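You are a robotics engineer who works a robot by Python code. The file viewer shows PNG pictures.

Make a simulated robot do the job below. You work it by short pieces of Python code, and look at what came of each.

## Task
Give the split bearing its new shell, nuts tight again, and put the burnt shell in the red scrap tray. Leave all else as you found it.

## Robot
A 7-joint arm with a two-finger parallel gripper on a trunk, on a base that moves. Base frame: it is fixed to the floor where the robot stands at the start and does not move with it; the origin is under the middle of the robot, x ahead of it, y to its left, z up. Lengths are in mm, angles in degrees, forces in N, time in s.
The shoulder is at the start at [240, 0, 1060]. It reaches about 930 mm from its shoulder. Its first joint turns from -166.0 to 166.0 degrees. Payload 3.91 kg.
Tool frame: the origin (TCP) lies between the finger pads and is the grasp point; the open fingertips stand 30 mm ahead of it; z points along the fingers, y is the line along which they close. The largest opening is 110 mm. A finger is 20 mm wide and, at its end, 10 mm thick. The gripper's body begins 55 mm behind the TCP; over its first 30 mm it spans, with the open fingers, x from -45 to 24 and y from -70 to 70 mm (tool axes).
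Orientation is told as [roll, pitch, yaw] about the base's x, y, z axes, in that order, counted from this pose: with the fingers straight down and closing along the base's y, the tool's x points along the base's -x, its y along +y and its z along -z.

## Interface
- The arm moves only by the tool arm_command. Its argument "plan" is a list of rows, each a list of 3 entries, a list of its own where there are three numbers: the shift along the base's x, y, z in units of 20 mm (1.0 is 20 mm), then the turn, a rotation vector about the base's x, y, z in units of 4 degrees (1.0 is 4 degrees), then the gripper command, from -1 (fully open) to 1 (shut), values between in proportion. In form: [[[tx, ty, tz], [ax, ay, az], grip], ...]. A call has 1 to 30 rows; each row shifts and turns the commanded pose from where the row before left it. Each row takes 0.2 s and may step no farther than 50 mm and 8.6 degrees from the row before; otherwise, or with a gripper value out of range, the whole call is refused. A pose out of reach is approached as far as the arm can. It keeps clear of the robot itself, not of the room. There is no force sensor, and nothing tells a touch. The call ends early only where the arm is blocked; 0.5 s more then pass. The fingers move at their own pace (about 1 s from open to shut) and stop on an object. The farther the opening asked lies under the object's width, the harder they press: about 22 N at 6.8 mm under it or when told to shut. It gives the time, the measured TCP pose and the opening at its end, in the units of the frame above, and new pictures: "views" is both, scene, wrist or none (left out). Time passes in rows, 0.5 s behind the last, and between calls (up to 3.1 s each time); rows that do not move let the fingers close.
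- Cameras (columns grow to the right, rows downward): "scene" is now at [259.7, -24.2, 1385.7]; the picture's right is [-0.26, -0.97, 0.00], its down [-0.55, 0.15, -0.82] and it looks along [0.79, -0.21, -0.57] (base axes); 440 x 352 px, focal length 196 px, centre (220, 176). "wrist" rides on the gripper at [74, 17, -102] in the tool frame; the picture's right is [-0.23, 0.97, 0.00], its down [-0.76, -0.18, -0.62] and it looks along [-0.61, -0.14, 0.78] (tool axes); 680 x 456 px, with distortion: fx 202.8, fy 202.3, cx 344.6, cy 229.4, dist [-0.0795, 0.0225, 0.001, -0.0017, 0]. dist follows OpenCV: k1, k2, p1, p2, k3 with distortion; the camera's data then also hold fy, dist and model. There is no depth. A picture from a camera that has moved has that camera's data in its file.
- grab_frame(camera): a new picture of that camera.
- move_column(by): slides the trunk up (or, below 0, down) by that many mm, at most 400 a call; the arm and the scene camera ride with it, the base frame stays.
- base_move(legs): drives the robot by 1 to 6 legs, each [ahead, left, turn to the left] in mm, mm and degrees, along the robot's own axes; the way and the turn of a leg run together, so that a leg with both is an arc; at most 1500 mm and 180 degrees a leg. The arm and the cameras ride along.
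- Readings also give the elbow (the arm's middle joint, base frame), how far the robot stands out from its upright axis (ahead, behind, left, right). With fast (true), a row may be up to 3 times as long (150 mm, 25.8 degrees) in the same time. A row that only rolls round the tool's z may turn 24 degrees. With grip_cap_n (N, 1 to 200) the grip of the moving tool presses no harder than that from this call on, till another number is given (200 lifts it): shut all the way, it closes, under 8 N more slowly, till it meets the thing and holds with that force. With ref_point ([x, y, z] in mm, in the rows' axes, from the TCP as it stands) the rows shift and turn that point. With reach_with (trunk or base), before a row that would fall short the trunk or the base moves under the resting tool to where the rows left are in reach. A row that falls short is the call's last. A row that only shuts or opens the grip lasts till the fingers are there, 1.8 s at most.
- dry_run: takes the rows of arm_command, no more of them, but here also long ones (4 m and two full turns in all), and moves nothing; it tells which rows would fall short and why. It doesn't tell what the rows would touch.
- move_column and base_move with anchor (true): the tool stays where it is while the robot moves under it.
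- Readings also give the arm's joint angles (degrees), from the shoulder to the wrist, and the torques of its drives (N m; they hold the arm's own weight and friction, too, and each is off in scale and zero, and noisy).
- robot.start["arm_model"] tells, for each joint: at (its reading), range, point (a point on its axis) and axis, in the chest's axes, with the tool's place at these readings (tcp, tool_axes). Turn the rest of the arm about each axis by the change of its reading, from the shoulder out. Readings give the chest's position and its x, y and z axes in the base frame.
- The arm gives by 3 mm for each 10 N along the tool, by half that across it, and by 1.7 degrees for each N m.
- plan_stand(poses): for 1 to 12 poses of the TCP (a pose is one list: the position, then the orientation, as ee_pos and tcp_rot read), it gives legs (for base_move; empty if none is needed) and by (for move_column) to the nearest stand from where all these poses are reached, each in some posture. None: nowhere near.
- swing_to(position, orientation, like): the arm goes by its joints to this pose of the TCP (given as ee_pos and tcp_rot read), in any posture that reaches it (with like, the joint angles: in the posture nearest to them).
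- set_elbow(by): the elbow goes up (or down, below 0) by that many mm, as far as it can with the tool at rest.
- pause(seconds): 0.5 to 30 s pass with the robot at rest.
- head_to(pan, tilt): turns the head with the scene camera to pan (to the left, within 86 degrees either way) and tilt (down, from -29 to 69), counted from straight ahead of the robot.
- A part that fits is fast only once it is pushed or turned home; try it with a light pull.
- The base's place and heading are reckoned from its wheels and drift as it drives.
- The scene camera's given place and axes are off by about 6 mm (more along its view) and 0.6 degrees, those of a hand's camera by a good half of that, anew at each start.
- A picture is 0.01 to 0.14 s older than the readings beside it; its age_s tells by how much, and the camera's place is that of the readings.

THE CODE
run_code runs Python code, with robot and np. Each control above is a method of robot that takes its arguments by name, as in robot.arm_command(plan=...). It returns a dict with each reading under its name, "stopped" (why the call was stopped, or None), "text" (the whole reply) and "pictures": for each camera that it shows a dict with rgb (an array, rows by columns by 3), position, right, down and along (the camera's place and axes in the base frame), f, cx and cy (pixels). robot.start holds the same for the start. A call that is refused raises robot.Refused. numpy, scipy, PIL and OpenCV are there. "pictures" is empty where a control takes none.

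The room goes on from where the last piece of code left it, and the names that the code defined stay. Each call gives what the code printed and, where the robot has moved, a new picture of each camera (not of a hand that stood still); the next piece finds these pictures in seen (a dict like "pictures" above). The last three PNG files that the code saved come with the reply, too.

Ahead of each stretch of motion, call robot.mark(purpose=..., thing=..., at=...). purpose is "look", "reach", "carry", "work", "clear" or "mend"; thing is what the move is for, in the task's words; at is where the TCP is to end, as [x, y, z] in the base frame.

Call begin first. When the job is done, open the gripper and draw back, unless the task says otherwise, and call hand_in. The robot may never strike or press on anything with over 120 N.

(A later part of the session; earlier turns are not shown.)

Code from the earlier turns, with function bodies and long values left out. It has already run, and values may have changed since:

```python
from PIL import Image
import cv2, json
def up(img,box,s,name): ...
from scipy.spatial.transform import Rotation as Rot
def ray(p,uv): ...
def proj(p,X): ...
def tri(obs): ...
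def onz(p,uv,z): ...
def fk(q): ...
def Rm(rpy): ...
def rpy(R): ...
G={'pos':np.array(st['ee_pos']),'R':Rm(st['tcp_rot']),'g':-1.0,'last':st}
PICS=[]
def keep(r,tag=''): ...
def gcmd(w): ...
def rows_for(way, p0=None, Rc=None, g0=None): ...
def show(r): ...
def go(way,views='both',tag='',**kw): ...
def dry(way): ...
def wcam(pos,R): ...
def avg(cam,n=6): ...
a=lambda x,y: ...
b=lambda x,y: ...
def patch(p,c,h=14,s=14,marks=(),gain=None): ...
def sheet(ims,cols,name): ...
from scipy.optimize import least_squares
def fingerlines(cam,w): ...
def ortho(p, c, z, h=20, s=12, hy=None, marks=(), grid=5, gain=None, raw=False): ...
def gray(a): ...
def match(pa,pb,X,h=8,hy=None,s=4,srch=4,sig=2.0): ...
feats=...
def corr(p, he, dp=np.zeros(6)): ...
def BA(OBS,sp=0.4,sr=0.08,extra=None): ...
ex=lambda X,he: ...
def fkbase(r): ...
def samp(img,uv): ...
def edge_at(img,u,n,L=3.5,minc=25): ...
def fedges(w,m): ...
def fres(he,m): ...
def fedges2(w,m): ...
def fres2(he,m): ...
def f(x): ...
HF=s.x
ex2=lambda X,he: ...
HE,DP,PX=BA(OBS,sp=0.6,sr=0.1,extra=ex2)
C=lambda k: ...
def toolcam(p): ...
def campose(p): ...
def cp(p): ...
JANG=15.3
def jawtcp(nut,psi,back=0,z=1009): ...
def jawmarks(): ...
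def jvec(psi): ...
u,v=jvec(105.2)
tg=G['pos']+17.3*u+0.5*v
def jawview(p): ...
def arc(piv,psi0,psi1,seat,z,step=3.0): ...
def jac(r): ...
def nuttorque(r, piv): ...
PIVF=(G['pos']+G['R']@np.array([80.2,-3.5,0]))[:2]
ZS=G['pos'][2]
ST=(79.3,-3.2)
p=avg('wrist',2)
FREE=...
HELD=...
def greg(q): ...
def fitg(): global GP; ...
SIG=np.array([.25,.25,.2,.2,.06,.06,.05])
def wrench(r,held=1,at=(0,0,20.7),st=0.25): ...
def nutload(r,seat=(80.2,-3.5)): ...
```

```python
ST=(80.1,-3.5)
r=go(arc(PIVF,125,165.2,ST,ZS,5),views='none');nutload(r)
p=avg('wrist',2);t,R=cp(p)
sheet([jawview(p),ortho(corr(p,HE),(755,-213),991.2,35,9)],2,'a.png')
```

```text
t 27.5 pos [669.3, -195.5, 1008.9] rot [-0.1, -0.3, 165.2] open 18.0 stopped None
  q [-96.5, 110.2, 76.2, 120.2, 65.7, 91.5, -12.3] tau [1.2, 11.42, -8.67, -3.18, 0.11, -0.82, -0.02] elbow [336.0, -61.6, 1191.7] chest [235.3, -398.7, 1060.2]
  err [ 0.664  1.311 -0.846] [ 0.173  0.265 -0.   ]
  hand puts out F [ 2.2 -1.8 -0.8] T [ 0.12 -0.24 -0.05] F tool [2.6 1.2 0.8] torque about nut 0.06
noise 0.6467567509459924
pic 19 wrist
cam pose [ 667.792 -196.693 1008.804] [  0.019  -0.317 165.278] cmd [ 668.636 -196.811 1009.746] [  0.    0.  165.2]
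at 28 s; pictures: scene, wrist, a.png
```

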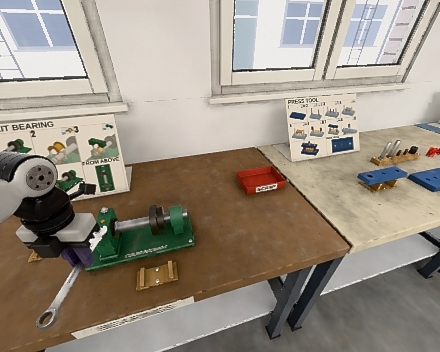

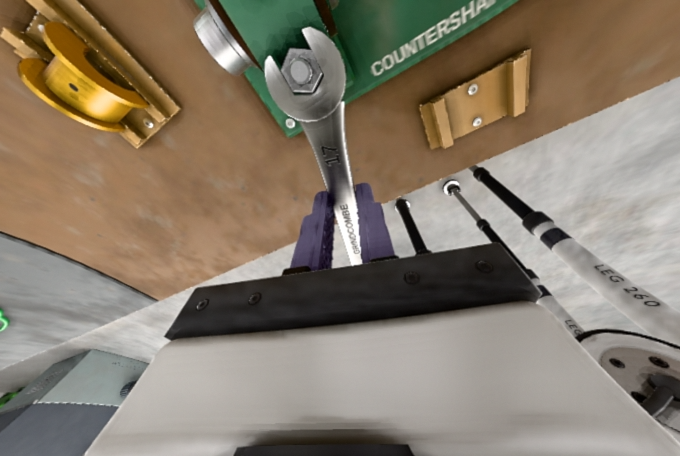

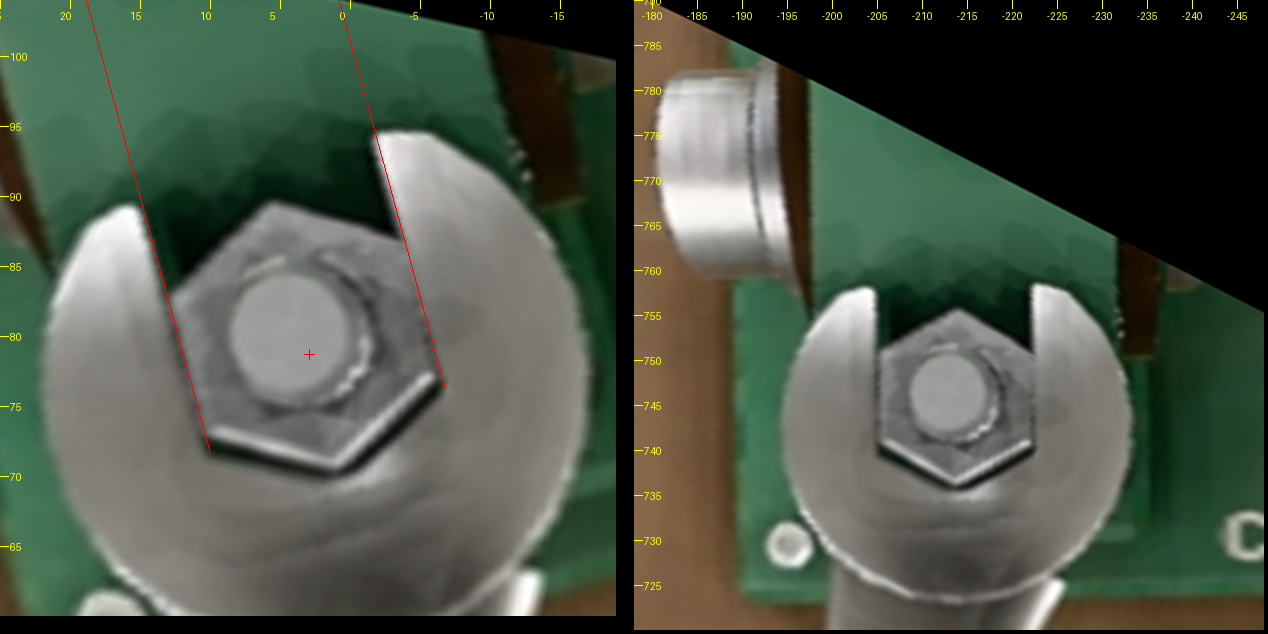

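```python
SEAT=np.array([80.1,-3.3,20.7])
u,v=jvec(165.2);p0=G['pos'].copy()
PIVB=np.array([820.0,-212.9])
tg=jawtcp(PIVB,45.2,20,ZS)
robot.mark(purpose='carry',thing='spanner, to the far nut',at=list(map(float,tg)))
way=[(p0-8*u,None,None,4),(p0-20*u,None,None,8),(p0-24*u+[0,0,22],None,None,15),(jawtcp([780,-196],105,0,1034),[0,0,105],None,40,8.4),(tg+[0,0,22],[0,0,45.2],None,40,8.4),(tg,None,None,8)]
dry(way)
r=go(way,views='none');nutload(r)
p=avg('wrist',2);t,R=cp(p)
sheet([ortho(toolcam(p),(86,3),-17.5,22,18,marks=jawmarks())],2,'a.png')
```

```text
25 every row is in reach
t 33.6 pos [884.1, -136.5, 1010.4] rot [0.3, 0.0, 44.9] open 17.9 stopped None
  q [-62.2, 101.7, 81.6, 70.5, 81.7, 101.9, 124.5] tau [0.85, 19.57, -8.42, -1.09, 0.03, 0.07, -0.05] elbow [534.7, -104.3, 1138.3] chest [234.6, -398.1, 1059.3]
  err [ 0.152 -0.169  0.654] [ 0.212  0.212 -0.3  ]
  hand puts out F [ 1.1 -0.1  0.1] T [ 0.02  0.31 -0.01] F tool [-0.7 -0.9 -0.1] torque about nut -0.08
noise 2.620590385276918
pic 20 wrist
cam pose [ 883.979 -136.778 1008.871] [ 0.307  0.108 45.008] cmd [ 883.948 -136.331 1009.746] [ 0.   0.  45.2]
at 34 s; pictures: scene, wrist, a.png
```

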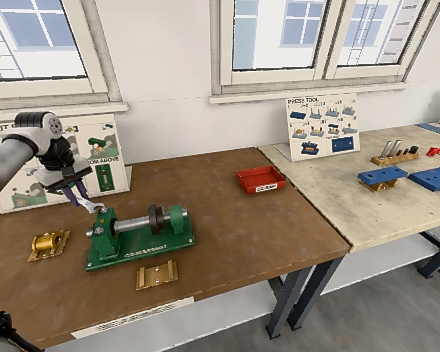

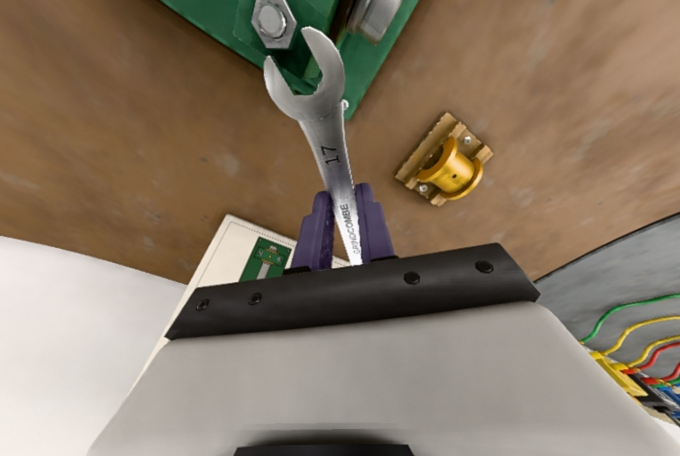

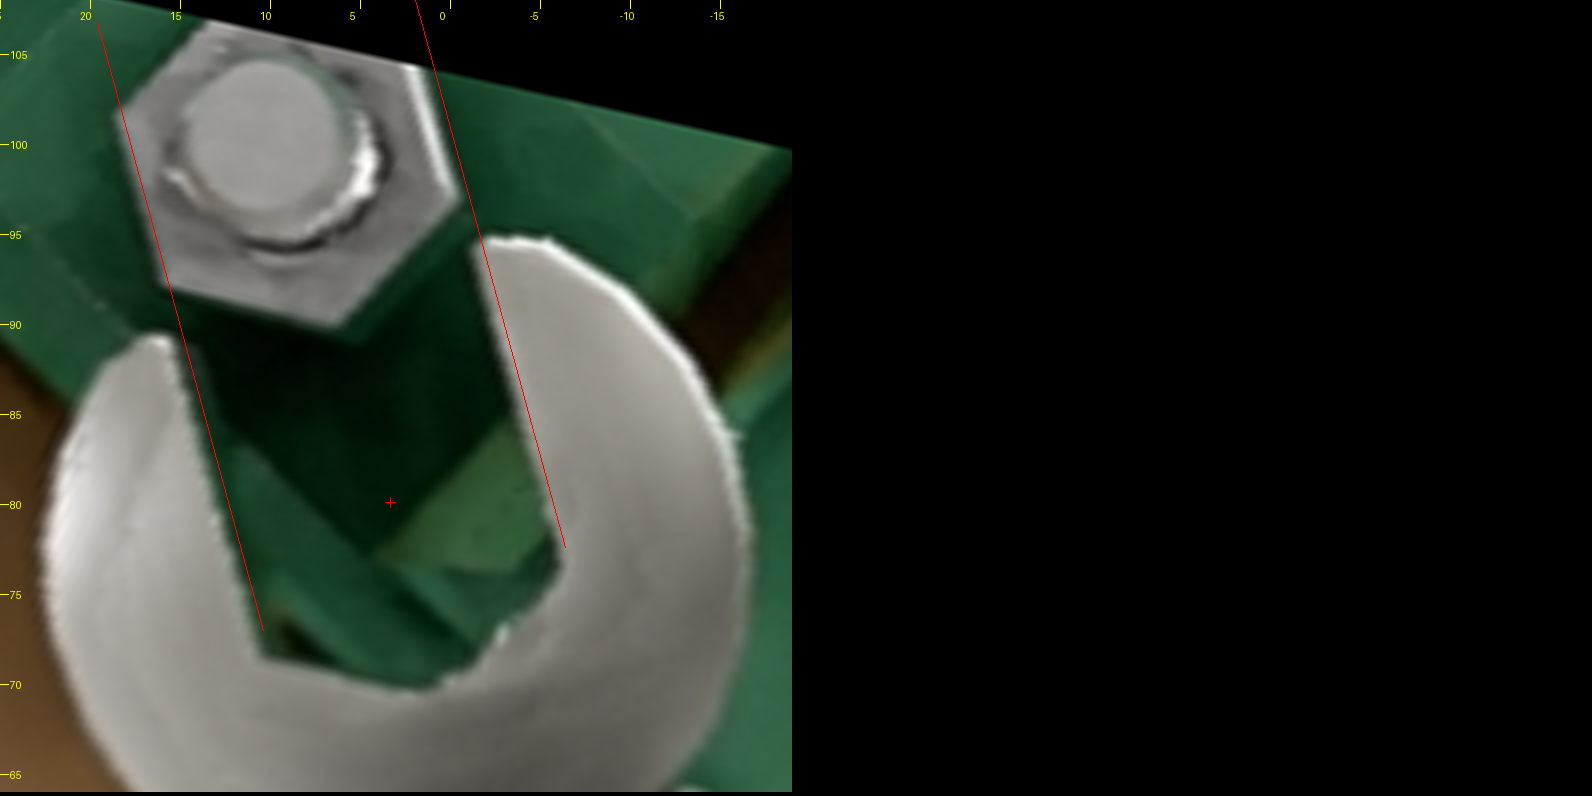

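```python
HELD.append((G['last']['joint angles'],G['last']['joint torques']));fitg()
u,v=jvec(45.2)
tg=G['pos']+20.0*u+0.3*v
robot.mark(purpose='work',thing='far nut, with the spanner',at=list(map(float,tg)))
r=go([(G['pos']+3*u+0.3*v,None,None,4),(tg,None,None,4.5)],views='none');nutload(r)
p=avg('wrist',1);ims=[jawview(p)]
PIVB=(G['pos']+G['R']@np.array([80.1,-3.5,0]))[:2];print(PIVB)
a0=45.2
for a1 in (51,58):
    r=go(arc(PIVB,a0,a1,ST,ZS,2.5),views='none');nutload(r);a0=a1
    p=avg('wrist',1);ims.append(jawview(p))
sheet(ims,3,'a.png')
```

```text
[ 7.921 12.679  5.404 21.507 12.28   1.389 -0.    -0.011 -0.029  0.019  0.005  0.018  0.     0.262  0.101  0.047  0.038  0.033 -0.01  -0.062] 0.924603912910979
t 34.9 pos [874.1, -154.5, 1010.0] rot [0.2, -0.3, 45.1] open 17.9 stopped None
  q [-63.8, 101.8, 80.9, 75.7, 80.9, 101.6, 120.6] tau [-0.22, 18.76, -8.67, -0.34, -0.43, 0.59, 0.01] elbow [521.4, -102.5, 1137.6] chest [234.8, -398.0, 1059.3]
  err [-0.261 -0.614  0.254] [ 0.354 -0.07  -0.099]
  hand puts out F [-4.  -1.1  0. ] T [-0.06 -0.21 -0.08] F tool [ 3.6  2.1 -0. ] torque about nut 0.11
noise 0.0
pic 21 wrist
[ 820.403 -213.189]
t 36.0 pos [867.4, -149.0, 1009.3] rot [-0.2, -0.4, 50.8] open 18.0 stopped None
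  q [-65.1, 101.8, 80.9, 76.9, 80.6, 101.2, 115.0] tau [0.52, 18.82, -8.4, -0.68, -0.54, 0.91, -0.09] elbow [517.3, -96.8, 1138.9] chest [234.9, -398.2, 1059.2]
  err [-0.692 -0.263 -0.446] [ 0.184 -0.407 -0.201]
  hand puts out F [-3.  -1.6  0.5] T [0.01 0.33 0.03] F tool [ 3.1  1.4 -0.6] torque about nut 0.15
noise 0.0
pic 22 wrist
t 36.9 pos [859.8, -143.0, 1010.4] rot [-0.1, -0.2, 57.8] open 18.0 stopped None
  q [-66.6, 102.0, 80.9, 78.1, 80.1, 101.1, 108.3] tau [0.1, 18.95, -8.71, -0.93, 0.02, 0.34, -0.03] elbow [509.9, -90.5, 1138.9] chest [234.6, -398.1, 1059.3]
  err [-0.081  0.405  0.654] [ 0.116 -0.191 -0.2  ]
  hand puts out F [-1.5 -0.3  0.5] T [ 0.15  0.01 -0.03] F tool [ 1.1  1.1 -0.5] torque about nut 0.06
noise 0.0
pic 23 wrist
at 37 s; pictures: scene, wrist, a.png
```

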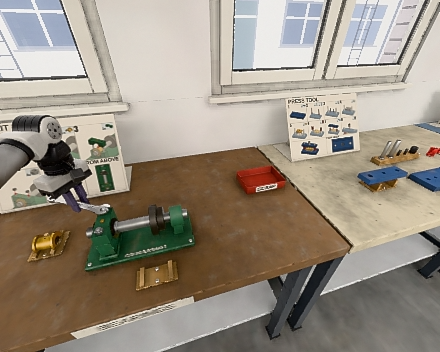

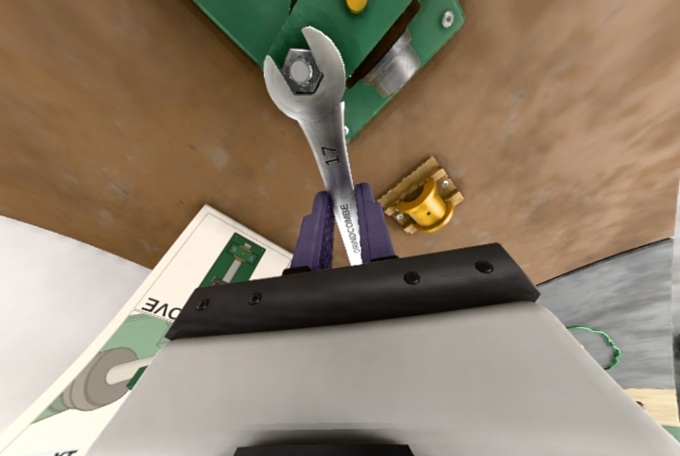

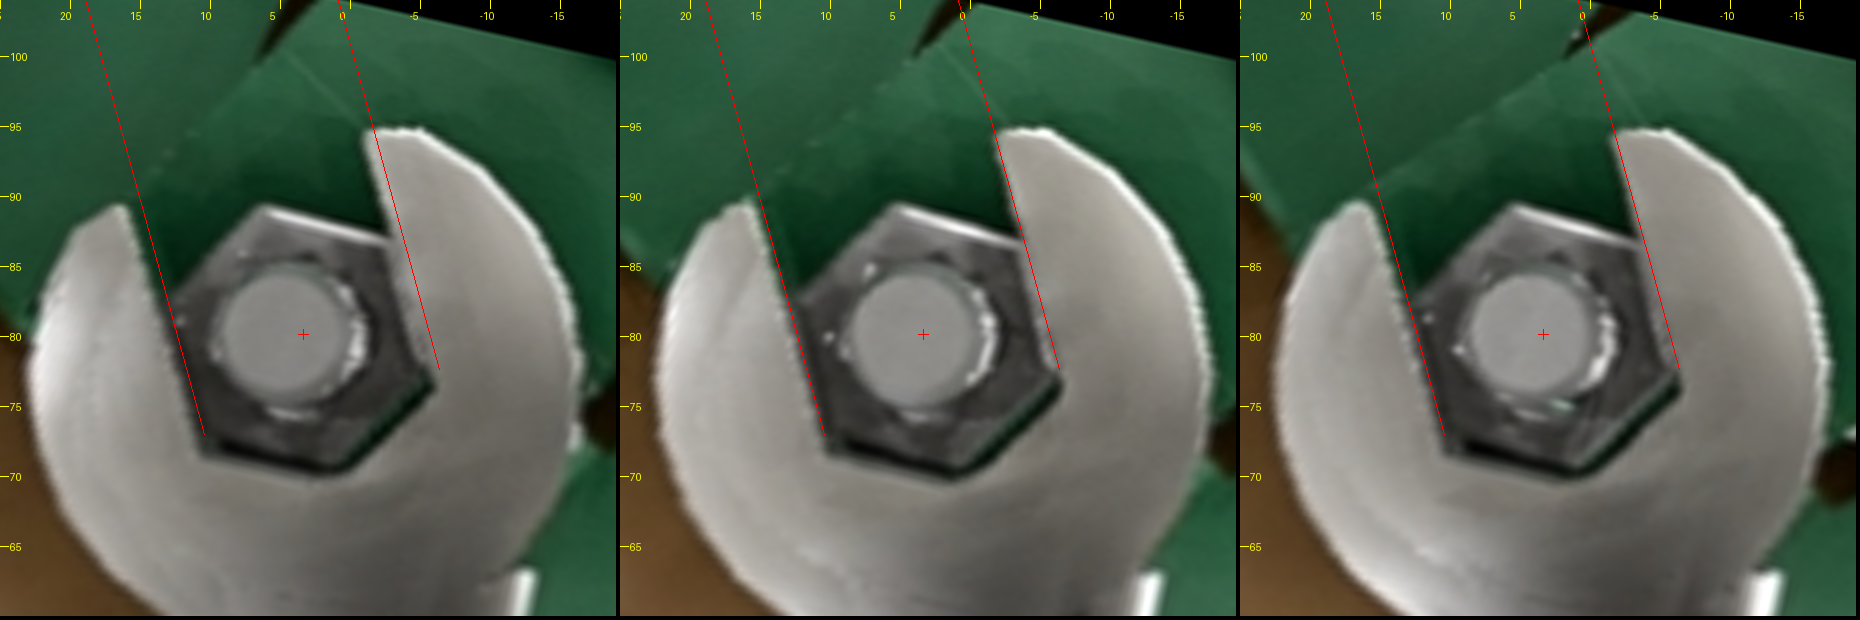

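```python
r=go(arc(PIVB,58,105.2,ST,ZS,5),views='none');nutload(r)
p=avg('wrist',1);ims=[jawview(p),ortho(corr(p,HE),(815,-213),991.2,34,9)]
u,v=jvec(105.2);p0=G['pos'].copy()
robot.mark(purpose='carry',thing='spanner, back to its rest',at=[654.2,-347,921.3])
way=[(p0-8*u,None,None,4),(p0-20*u,None,None,8),(p0-24*u+[0,0,26],None,None,15),([690,-190,1040],[0,0,98],None,45),([656,-320,1010],[0,0,91],None,45),([654.2,-347,960],[0,0,90.4],None,35),([654.2,-347,935],None,None,20)]
r=go(way,views='none');nutload(r)
p=avg('wrist',1);t,R=cp(p)
ims+=[ortho(corr(p,HE),(654,-390),897,40,7,grid=10),ortho(C(14),(654,-390),897,40,7,grid=10)]
sheet(ims,2,'a.png')
```

```text
t 39.3 pos [795.4, -136.3, 1009.0] rot [0.0, 0.0, 105.2] open 17.9 stopped None
  q [-77.9, 104.0, 80.7, 91.7, 75.5, 98.6, 58.2] tau [1.0, 16.89, -9.24, -1.47, -0.41, 0.22, 0.04] elbow [441.4, -66.9, 1151.1] chest [234.7, -398.0, 1059.3]
  err [-0.624  0.508 -0.746] [0. 0. 0.]
  hand puts out F [-0.5 -1.5  0.9] T [-0.01  0.22 -0.1 ] F tool [ 1.3  0.9 -0.9] torque about nut -0.02
noise 0.0
pic 24 wrist
t 43.2 pos [656.6, -347.4, 935.2] rot [0.1, -0.3, 90.5] open 17.9 stopped None
  q [-80.1, 104.4, 80.4, 136.1, 73.2, 86.4, 32.3] tau [0.37, 10.87, -7.73, -2.48, -0.03, 0.06, -0.06] elbow [434.7, -62.0, 1152.7] chest [234.6, -398.2, 1059.2]
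  err [ 2.4 -0.4  0.2] [0.299 0.102 0.1  ]
  hand puts out F [-0.3 -0.3  1.3] T [ 0.08  0.01 -0.  ] F tool [ 0.3  0.3 -1.3] torque about nut 0.03
noise 0.0
pic 25 wrist
cam pose [ 655.019 -348.67   935.111] [ 0.293 -0.23  90.433] cmd [ 654.2 -347.   935. ] [ 0.   0.  90.4]
at 43 s; pictures: scene, wrist, a.png
```

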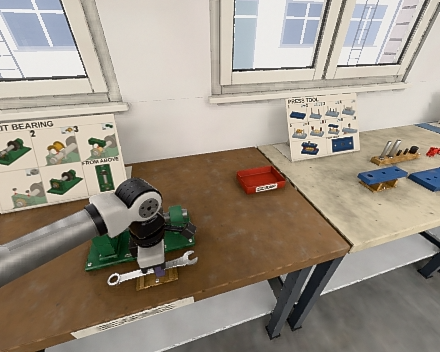

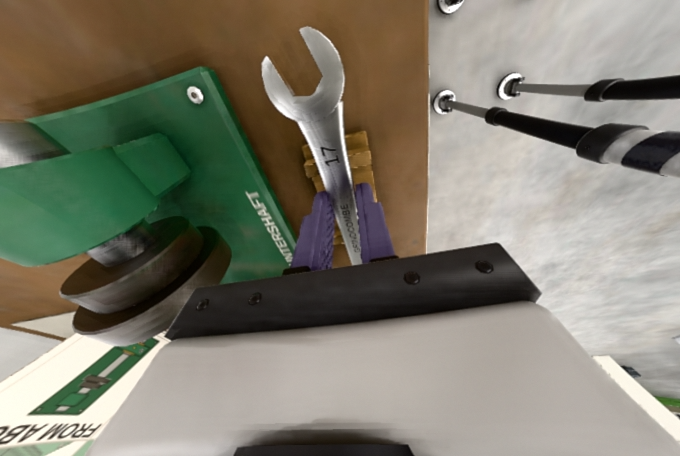

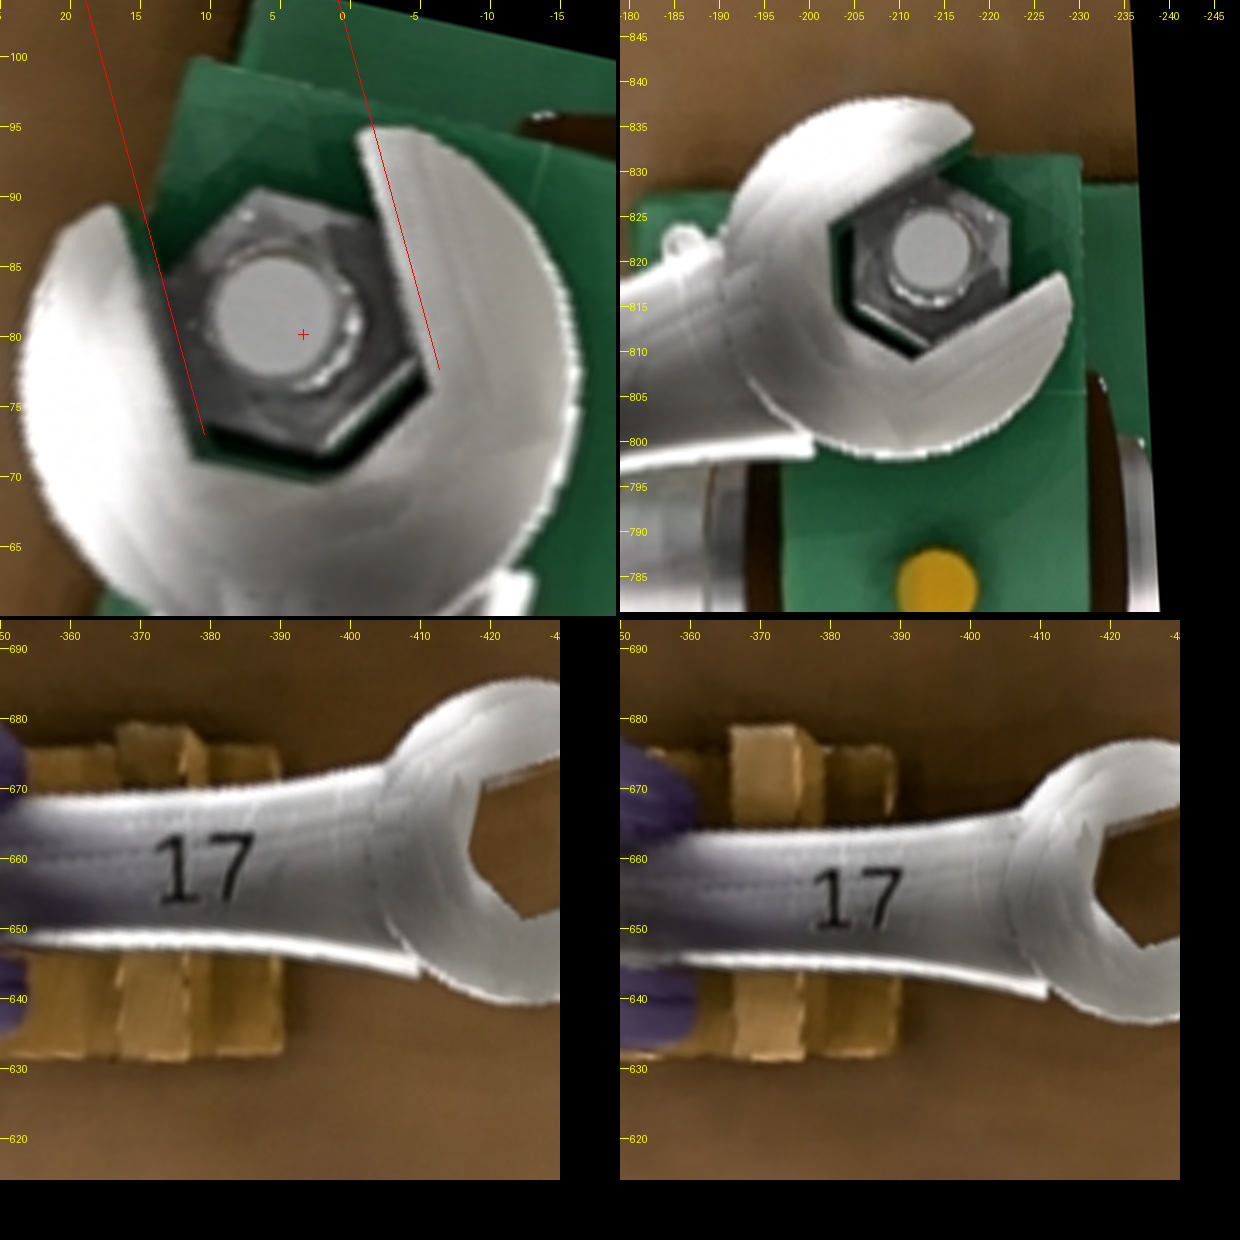

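```python
r=go([([653.6,-346.6,924],None,None,8),([653.6,-346.6,920.6],None,None,3)],views='none');nutload(r)
robot.mark(purpose='clear',thing='spanner',at=[653.6,-346.6,960])
r=go([(None,None,gcmd(28),5),([653.6,-346.6,950],None,None,15)],views='none')
p=avg('wrist',1);SPPIC=len(PICS)-1
ims=[ortho(corr(p,HE),(654,-390),902,30,6,55,grid=10)]
PF=np.array([746.4,-213.7])
robot.mark(purpose='reach',thing='near nut',at=[746.4,-213.7,1014.5])
way=[([665,-325,1015],[0,0,70],None,40,8.4),([730,-232,1045],[0,0,15],None,40,8.4),([*PF,1032],[0,0,0.5],None,15,8.4)]
r=go(way,views='none');FREE.append((r['joint angles'],r['joint torques']))
p=avg('wrist',2);t,R=cp(p)
ims+=[ortho(corr(p,HE),(746,-214),991.4,20,16),patch(p,(345,200),40,8)]
sheet(ims,3,'a.png')
```

```text
t 44.9 pos [653.8, -347.6, 920.3] rot [0.1, -0.3, 90.5] open 17.9 stopped None
  q [-80.1, 103.6, 82.7, 136.9, 75.4, 85.4, 31.8] tau [0.07, 10.39, -7.29, -2.16, -0.1, -0.09, -0.06] elbow [433.3, -61.0, 1147.7] chest [234.5, -398.2, 1059.3]
  err [ 0.2 -1.  -0.3] [0.299 0.102 0.1  ]
  hand puts out F [-0.3  0.2 -0.4] T [-0.18 -0.01  0.  ] F tool [-0.2  0.3  0.4] torque about nut 0.03
t 46.2 pos [652.8, -347.1, 949.6] rot [0.1, -0.3, 90.5] open 27.5 stopped None
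  q [-80.5, 105.2, 78.0, 135.8, 71.0, 87.5, 32.5] tau [0.62, 10.49, -6.85, -2.88, 0.02, 0.09, -0.04] elbow [429.5, -65.2, 1161.6] chest [234.5, -398.2, 1059.2]
  err [-0.8 -0.5 -0.4] [0.299 0.102 0.1  ]
noise 0.0
pic 26 wrist
t 49.1 pos [746.0, -212.0, 1029.8] rot [-0.2, 0.1, 0.2] open 27.5 stopped None
  q [-80.5, 102.7, 72.9, 107.0, 72.2, 102.1, 148.9] tau [-0.1, 13.72, -8.74, -1.83, 0.09, -0.04, -0.07] elbow [429.2, -61.1, 1149.6] chest [234.5, -398.1, 1059.5]
  err [-0.4  1.7 -2.2] [-0.201  0.099 -0.3  ]
noise 8.583430082559339
pic 27 wrist
cam pose [ 746.856 -213.58  1028.999] [-0.209  0.05   0.148] cmd [ 746.4 -213.7 1032. ] [0.  0.  0.5]
at 49 s; pictures: scene, wrist, a.png
```

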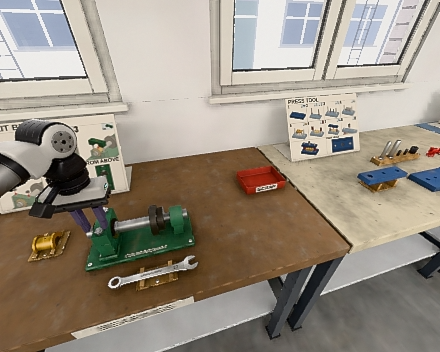

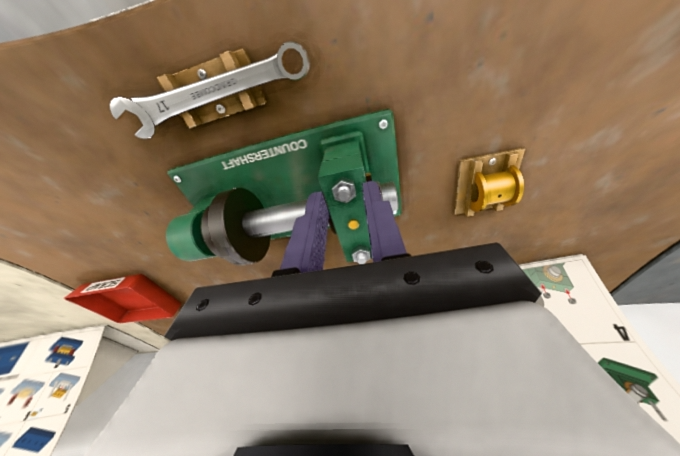

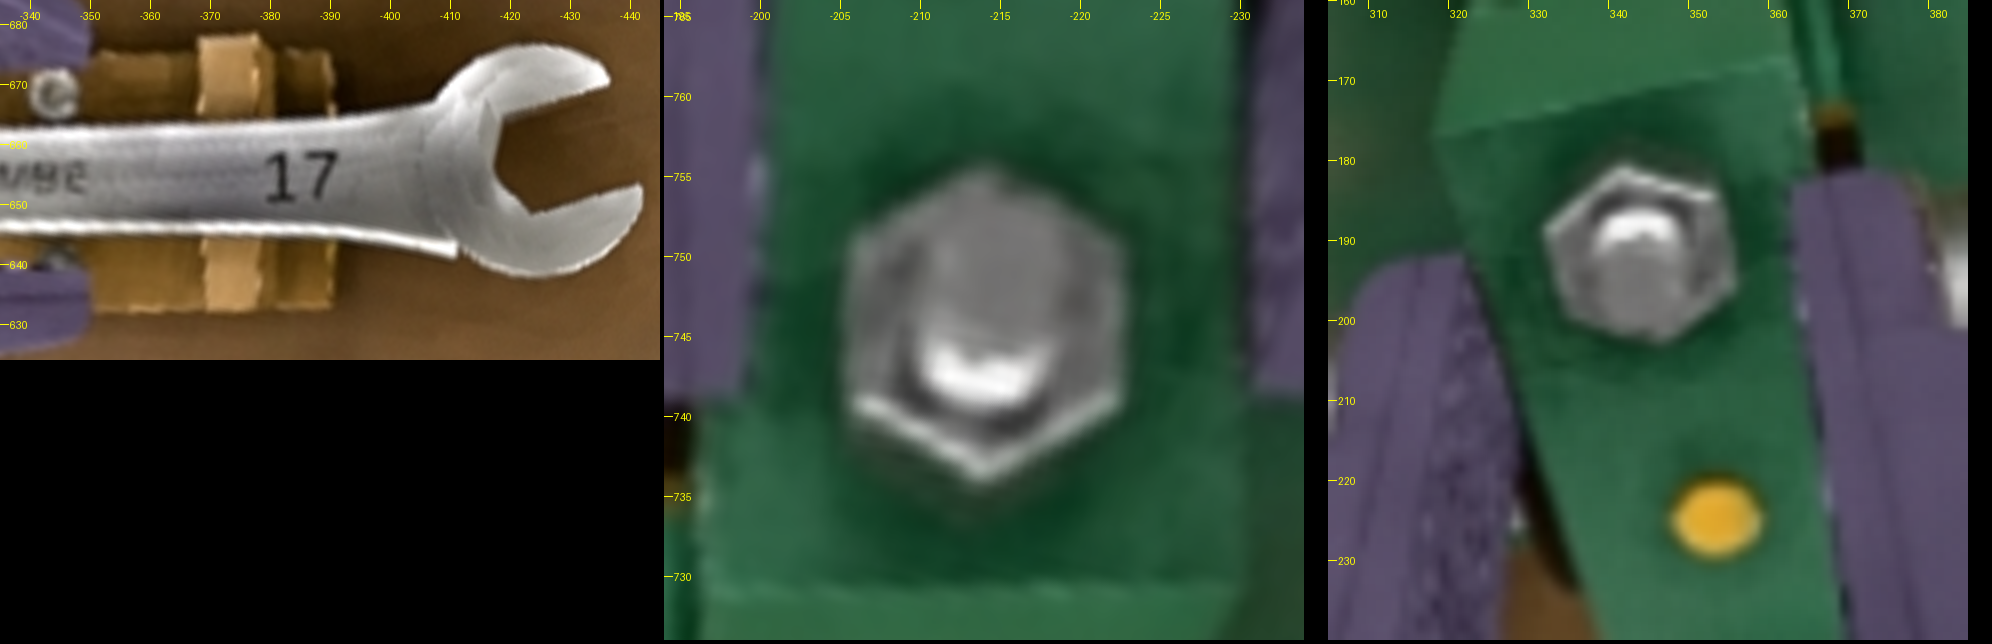

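```python
im=[ortho(corr(PICS[k],HE),(750,-250),894.4,150,1.8,250,grid=20) for k in (27,19,15,20)]
sheet(im,2,'a.png')
```

```text
at 49 s; pictures: a.png
```

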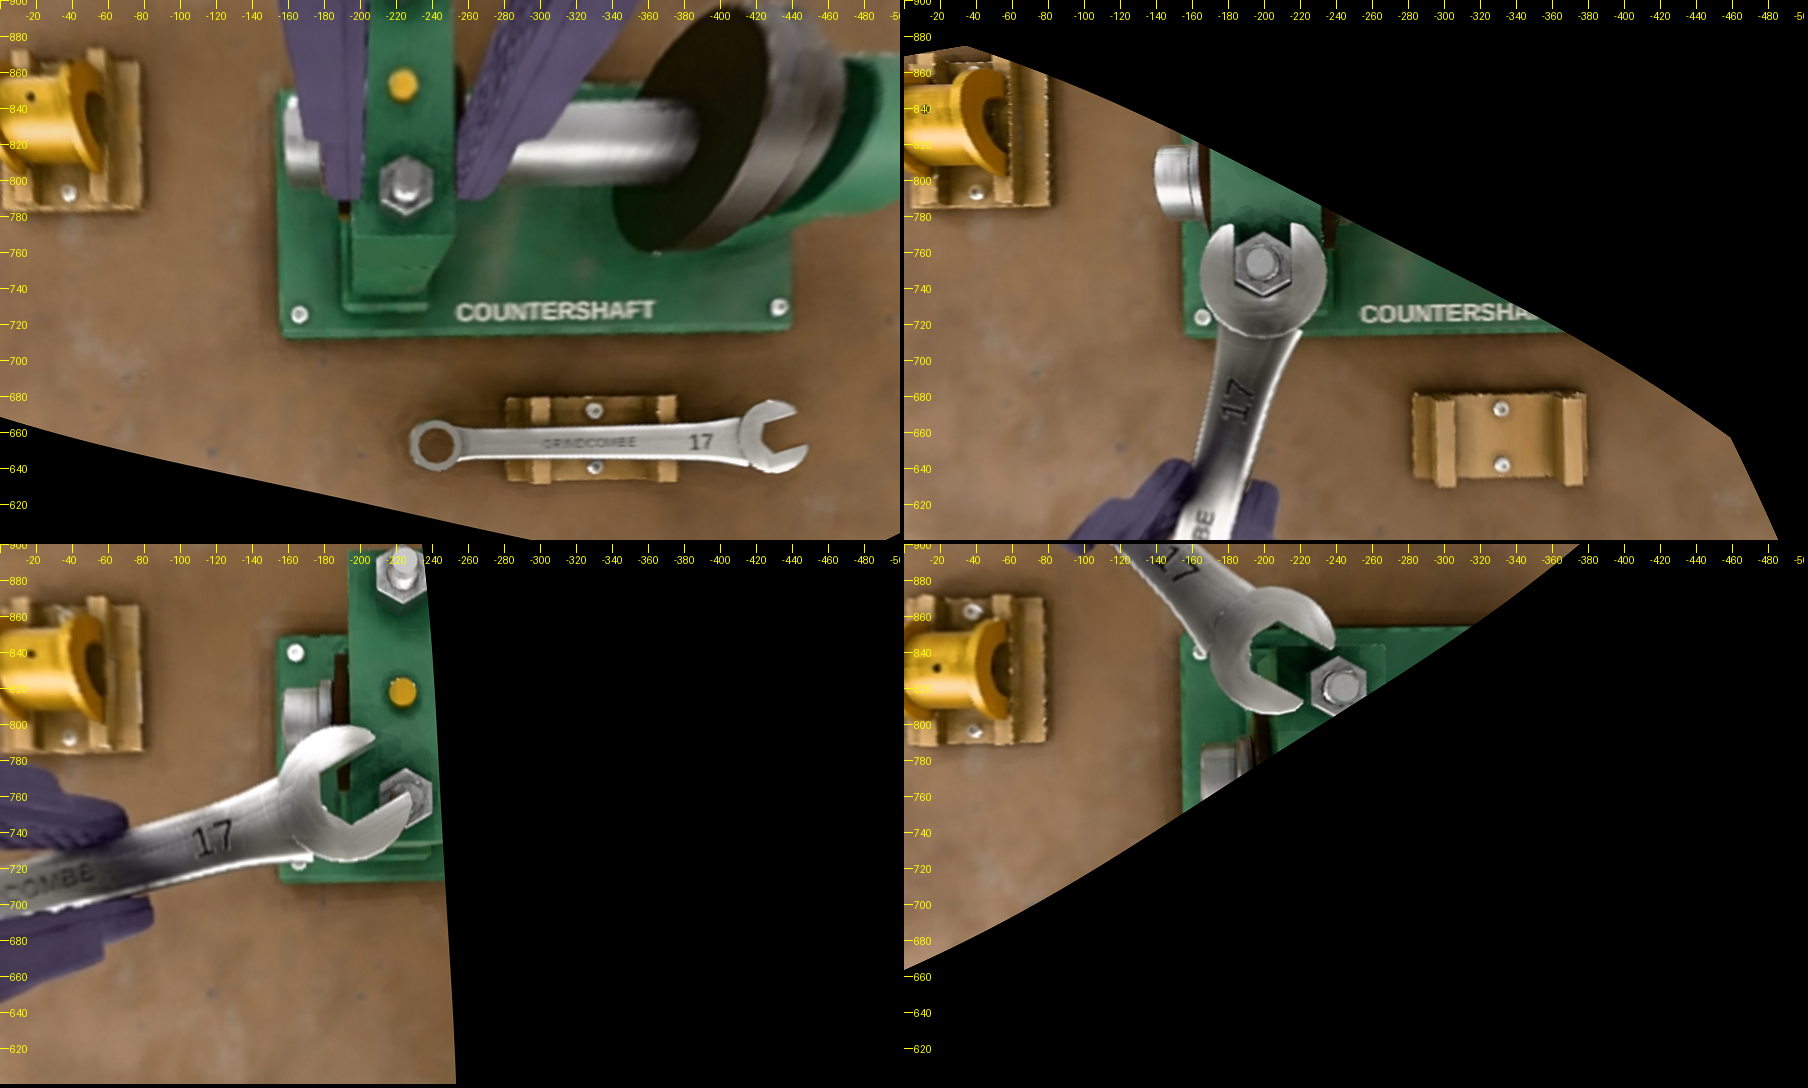

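```python
import time
from scipy.sparse import lil_matrix
ZT=882.5
MX=(600,1000);MY=(-520,100);MS=2
def tablemap(c,z=None):
    z=ZT if z is None else z
    cx=(MX[0]+MX[1])/2;cy=(MY[0]+MY[1])/2;h=(MX[1]-MX[0])/2;hy=(MY[1]-MY[0])/2
    o=ortho(c,(cx,cy),z,h,MS,hy,raw=True).astype(np.float32)
    xs=cx+h-(np.arange(o.shape[0])+.5)/MS;ys=cy+hy-(np.arange(o.shape[1])+.5)/MS;X,Y=np.meshgrid(xs,ys,indexing='ij')
    D=np.stack([X,Y,np.full(X.shape,z)],-1)-c['position'];n=np.linalg.norm(D,axis=-1);ca=D@c['along']/n
    b=cv2.GaussianBlur(o,(0,0),1.5);R_,G_,B_=b[...,0]+1,b[...,1]+1,b[...,2]+1
    m=(R_>G_*1.08)&(G_>B_*1.08)&(B_/R_>.40)&(R_>60)&(ca>.42)&(-D[...,2]/n>.5)
    for x0,x1,y0,y1 in[(700,868,-455,-140),(620,695,-460,-215),(775,885,-95,15)]: m&=~((X>x0)&(X<x1)&(Y>y0)&(Y<y1))
    m=cv2.erode(m.astype(np.uint8),np.ones((13,13),np.uint8))>0
    g=np.log(o[...,1]+o[...,2]+5);mf=m.astype(np.float32)
    hp=cv2.GaussianBlur(g,(0,0),2.2)-cv2.GaussianBlur(g*mf,(0,0),9)/(cv2.GaussianBlur(mf,(0,0),9)+1e-4)
    return hp*mf,m
def px2xy(i,j): return MX[1]-i/MS,MY[1]-j/MS
def tmatch(A,B,i,j,h=24,s=10):
    a,ma=A;b,mb=B
    if i-h-s<0 or j-h-s<0 or i+h+s>a.shape[0] or j+h+s>a.shape[1]:return None
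    if ma[i-h:i+h,j-h:j+h].mean()<.999 or mb[i-h-4:i+h+4,j-h-4:j+h+4].mean()<.999:return None
    c=cv2.matchTemplate(b[i-h-s:i+h+s,j-h-s:j+h+s],a[i-h:i+h,j-h:j+h],cv2.TM_CCOEFF_NORMED);u,v=np.unravel_index(c.argmax(),c.shape)
    if not(0<u<2*s and 0<v<2*s) or c.max()<.72:return None
    di=(c[u-1,v]-c[u+1,v])/2/(c[u-1,v]-2*c[u,v]+c[u+1,v]);dj=(c[u,v-1]-c[u,v+1])/2/(c[u,v-1]-2*c[u,v]+c[u,v+1])
    return i+u+di-s,j+v+dj-s
KS=[8,9,11,13,14,15,16,17,18,19,20,21,22,23,24,25,26,27]
t0=time.time();TM={k:tablemap(C(k)) for k in KS}
sm=sum(TM[k][0] for k in KS);cn=sum(TM[k][1].astype(np.float32) for k in KS);mean=sm/np.maximum(cn,1)
Image.fromarray(np.clip(128+mean*1500,0,255).astype(np.uint8)).save('a.png')
Image.fromarray(np.clip(128+TM[27][0]*1500,0,255).astype(np.uint8)).save('b.png');print(time.time()-t0)
```

```text
6.434064626693726
at 49 s; pictures: a.png, b.png
```

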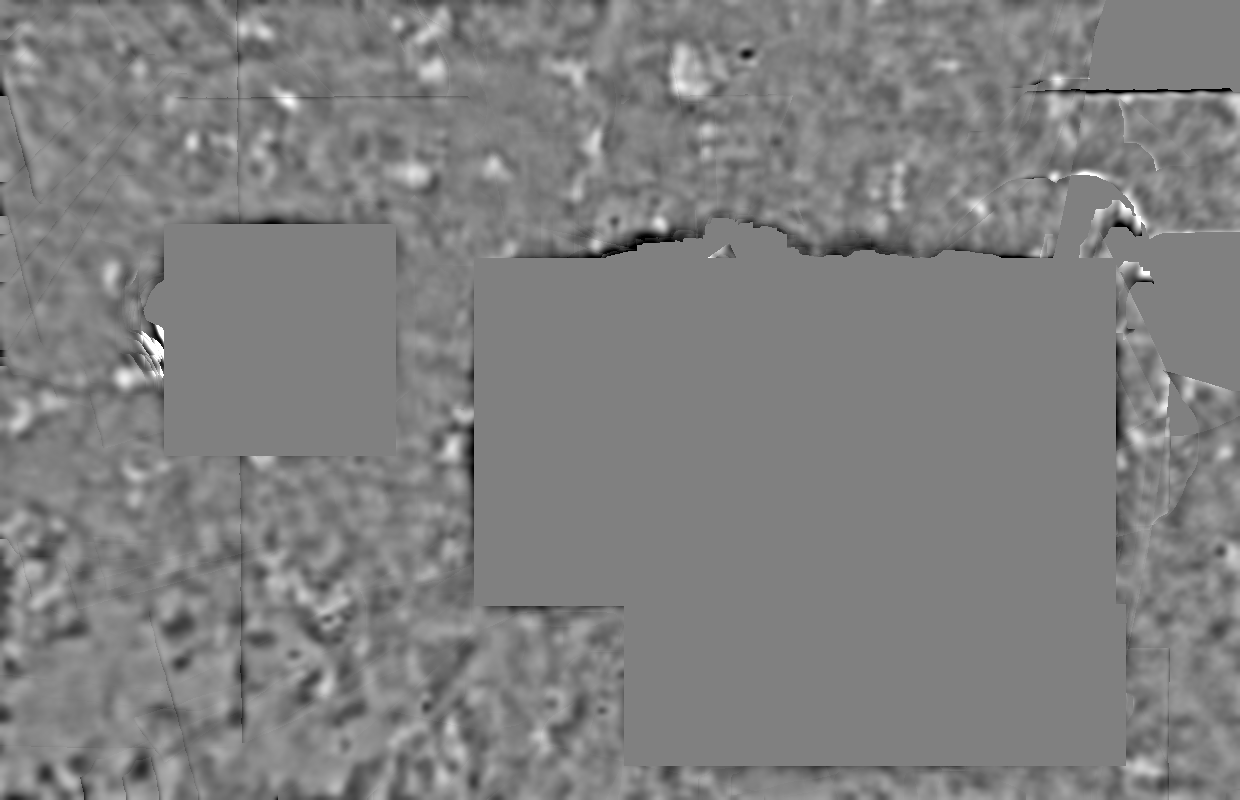

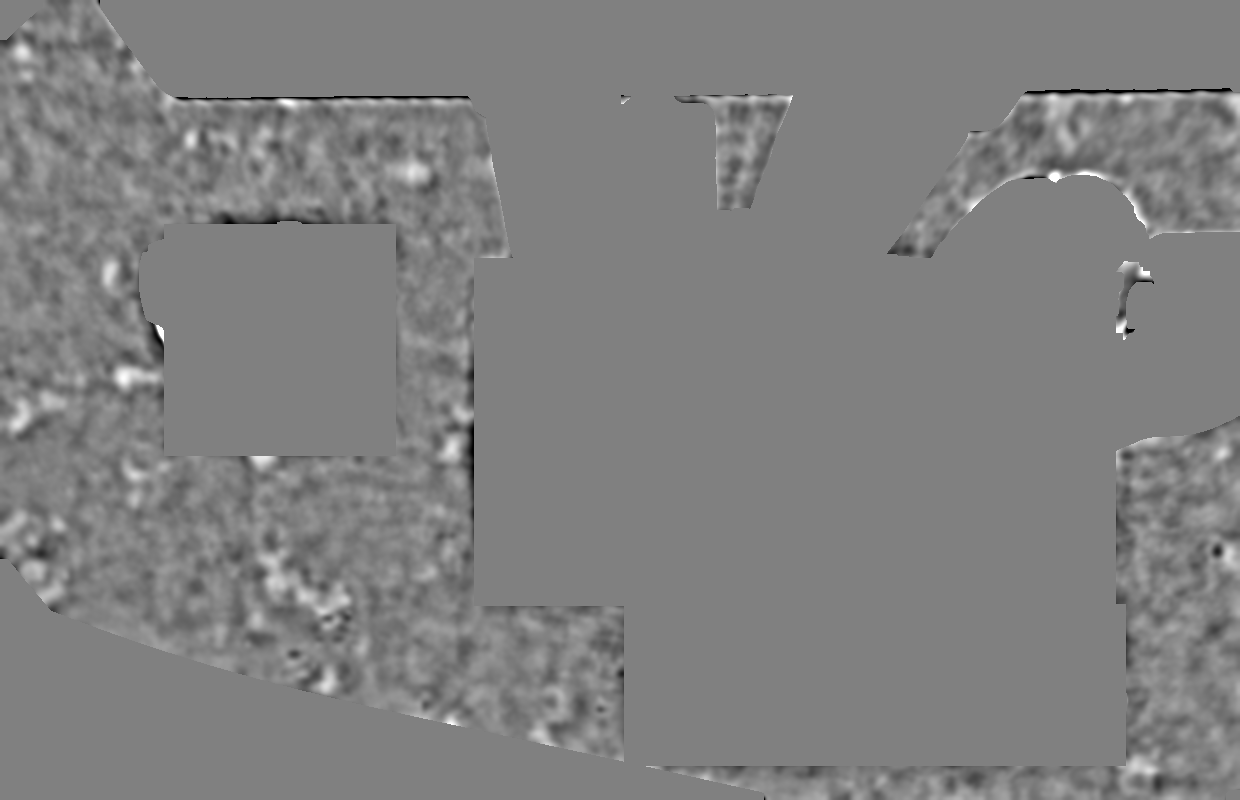

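```python
from scipy import ndimage as ndi
def blob(c,X,rad,kind):
    s=6;h=rad+4;o=ortho(c,X,X[2],h,s,raw=True).astype(float)
    if (o.sum(-1)==0).any() or ((np.array(X)-c['position'])@c['along'])<0.35*np.linalg.norm(np.array(X)-c['position']):return None
    if kind=='w':
        a=o[...,2];bg=np.median(np.r_[a[0],a[-1],a[:,0],a[:,-1]]);top=np.percentile(a,88)
        if top-bg<45:return None
        m=a>bg+.4*(top-bg)
    else:
        a=o[...,0]-o[...,2];bg=np.median(np.r_[a[0],a[-1],a[:,0],a[:,-1]]);top=np.percentile(a,88)
        if top-bg<70:return None
        m=a>bg+.5*(top-bg)
    m=ndi.binary_fill_holes(m);l,n=ndi.label(m);k=l[l.shape[0]//2,l.shape[1]//2]
    if k==0:return None
    m=l==k
    if m[0].any() or m[-1].any() or m[:,0].any() or m[:,-1].any():return None
    ar=m.sum()/s/s/(np.pi*rad*rad)
    if not .7<ar<1.5:return None
    ii,jj=np.nonzero(m);ev=np.linalg.eigvalsh(np.cov(ii,jj))
    if ev[1]/ev[0]>1.6:return None
    return np.array([X[0]+h-(ii.mean()+.5)/s,X[1]+h-(jj.mean()+.5)/s,X[2]])
BL={'FR':([727,-432.5,895.5],4,'w'),'FL':([724.5,-166,895.5],4,'w'),'BL':([839.5,-164,895.5],4,'w'),'rsB':([670.7,-335,886.7],4,'w'),'rsF':([639,-335,886.7],4,'w'),'ssF':([795,-34,886.7],4,'w'),'ssB':([865,-33,886.7],4,'w'),'oil':([783.2,-213.5,985.5],4.5,'y')}
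cand=cv2.goodFeaturesToTrack((mean*1000).astype(np.float32),260,0.0005,30,mask=(cv2.erode((cn>=2).astype(np.uint8),np.ones((50,50),np.uint8))),blockSize=25)[:,0].astype(int)
O={k:{} for k in KS};TREF={}
for n,(j,i) in enumerate(cand):
    X=np.array([*px2xy(i,j),ZT]);ok=[k for k in KS if i>34 and j>34 and TM[k][1][i-28:i+28,j-28:j+28].mean()>.999]
    if len(ok)<2:continue
    ref=min(ok,key=lambda k:np.linalg.norm(C(k)['position']-X));got={}
    for k in ok:
        if k==ref:continue
        m=tmatch(TM[ref],TM[k],i,j)
        if m:got[k]=proj(C(k),[*px2xy(*m),ZT])[0]
    if got:
        got[ref]=proj(C(ref),X)[0];TREF['T%d'%n]=(ref,i,j)
        for k,uv in got.items():O[k]['T%d'%n]=uv
for k in KS:
    for n,(X,rad,kind) in BL.items():
        Y=blob(C(k),X,rad,kind)
        if Y is not None:O[k][n]=proj(C(k),Y)[0]
    for n in('t1','t2','t3','t4','t5'):
        X,ref,_,h,hy=feats[n];X=PX[n]
        if k==11:O[k][n]=proj(C(11),X)[0];continue
        Y,c=match(C(11),C(k),X,h,hy)
        if c>.88:O[k][n]=proj(C(k),Y)[0]
    print(k,len(O[k]),[n for n in O[k] if n[0]!='T'])
def BA2(O):
    names=sorted({n for o in O.values() for n in o if sum(n in q for q in O.values())>1});ks=list(O);ix={n:i for i,n in enumerate(names)};isT=np.array([n[0]=='T' for n in names])
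    X0=np.array([onz(C(TREF[n][0]),O[TREF[n][0]][n],ZT) if n[0]=='T' else (BL[n][0] if n in BL else PX[n]) for n in names],float)
    ob=[(np.array([ix[n] for n in O[k] if n in ix]),np.array([O[k][n] for n in O[k] if n in ix])) for k in ks];nk=len(ks);o0=9+6*nk
    def f(x):
        he=x[:6];D=x[9:o0].reshape(-1,6);X=x[o0:].reshape(-1,3)
        res=[(he-HF[:6])/[1,1,.7,.3,.3,.25],(D/[.7,.7,.7,.08,.08,.08]).ravel(),(X[isT,2]-x[6]-x[7]*(X[isT,0]-780)/1000-x[8]*(X[isT,1]+200)/1000)/.05]
        for k,d,(I,U) in zip(ks,D,ob):res.append(((proj(corr(PICS[k],he,d),X[I])-U)/np.where(isT[I],.45,.3)[:,None]).ravel())
        return np.concatenate(res)
    x0=np.r_[HE,ZT,0,0,np.zeros(6*nk),X0.ravel()];S=lil_matrix((len(f(x0)),len(x0)),dtype=int);row=0
    for i in range(6):S[row,i]=1;row+=1
    for i in range(6*nk):S[row,9+i]=1;row+=1
    for i in np.where(isT)[0]:S[row,6:9]=1;S[row,o0+3*i:o0+3*i+3]=1;row+=1
    for a,(I,U) in enumerate(ob):
        for i in I:S[row:row+2,:6]=1;S[row:row+2,9+6*a:15+6*a]=1;S[row:row+2,o0+3*i:o0+3*i+3]=1;row+=2
    from scipy.optimize._numdiff import approx_derivative,group_columns
    grp=group_columns(S);x=x0.copy();npri=6+6*nk+isT.sum()
    for it in range(10):
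        r=f(x);J=approx_derivative(f,x,method='2-point',abs_step=1e-4,sparsity=(S,grp)).toarray();w=1/(1+(r/1.5)**2);w[:npri]=1
        H=J.T@(J*w[:,None]);x=x-np.linalg.solve(H,J.T@(w*r))
    sd=np.sqrt(np.diag(np.linalg.inv(H)));print('he',x[:6],sd[:6],'table',x[6:9],sd[6:9],'med res',np.median(abs(r[npri:])))
    D=x[9:o0].reshape(-1,6);X=dict(zip(names,x[o0:].reshape(-1,3)))
    for k,d in zip(ks,D):print(k,d)
    for n in names:
        if n[0]!='T':print(n,X[n])
    return x[:6],dict(zip(ks,D)),X,x[6:9]
HE2,DP2,LX,TB=BA2(O)
```

```text
8 73 ['rsB', 'oil', 't1', 't2', 't3', 't4', 't5']
9 74 ['FR', 'rsB', 'oil', 't1', 't2', 't3', 't5']
11 8 ['rsB', 't1', 't2', 't3', 't4', 't5']
13 5 ['FR', 'rsB', 't3', 't4', 't5']
14 4 ['FR', 't3', 't4', 't5']
15 68 ['BL', 'oil']
16 65 ['BL', 'oil']
17 62 ['BL', 'oil']
18 63 ['BL', 'oil']
19 73 ['FL', 'rsB', 'rsF', 't1', 't2', 't3', 't5']
20 81 []
21 89 ['BL']
22 87 []
23 93 []
24 87 ['FL', 'oil']
25 5 ['FR', 't2', 't3', 't4', 't5']
26 4 ['FR', 't3', 't4', 't5']
27 71 ['FL', 'rsB', 'ssF', 'oil', 't1', 't2', 't3', 't4', 't5']
he [-0.513 -0.224 -0.532 -0.229  0.359 -0.377] [0.241 0.556 0.62  0.047 0.064 0.073] table [880.211   0.022  -1.677] [0.918 1.423 1.424] med res 0.17356667867984596
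8 [ 0.025 -0.15  -0.315 -0.018  0.009 -0.007]
9 [-0.28   0.178 -0.037 -0.011  0.001  0.162]
11 [ 0.344 -0.79   0.009 -0.039 -0.023 -0.058]
13 [-0.283 -0.257  0.013 -0.002  0.012 -0.017]
14 [ 0.245 -0.024 -0.442 -0.01   0.002 -0.005]
15 [ 0.379 -0.023  0.638 -0.076 -0.031  0.022]
16 [ 0.633  0.027 -1.185 -0.048  0.013 -0.073]
17 [ 0.123 -0.329  0.454  0.012 -0.009 -0.005]
18 [-0.586 -0.336  0.165  0.106 -0.017 -0.027]
19 [ 0.186 -0.162 -0.098 -0.007  0.002 -0.016]
20 [-0.099  0.327  0.703  0.014 -0.021 -0.031]
21 [ 0.169  0.611  0.048  0.035  0.032 -0.017]
22 [-0.129  0.247 -0.189 -0.051 -0.06   0.051]
23 [-0.036 -0.582 -0.413  0.002  0.036  0.026]
24 [ 0.291  0.51  -0.536  0.026 -0.    -0.083]
25 [ 0.135  0.606 -0.174  0.011 -0.001  0.018]
26 [-0.374  0.264  0.54   0.022  0.002  0.007]
27 [-0.742 -0.118  0.819  0.008  0.041  0.044]
BL [ 839.886 -164.632  895.958]
FL [ 723.858 -166.581  895.856]
FR [ 728.228 -432.758  896.159]
oil [ 782.826 -213.736  985.373]
rsB [ 670.937 -335.407  886.88 ]
t1 [ 726.876 -262.63   894.342]
t2 [ 727.103 -290.572  894.5  ]
t3 [ 727.303 -318.273  894.558]
t4 [ 727.413 -352.11   894.503]
t5 [ 727.129 -332.275  894.537]
at 49 s; pictures: none, as the robot has not moved
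```

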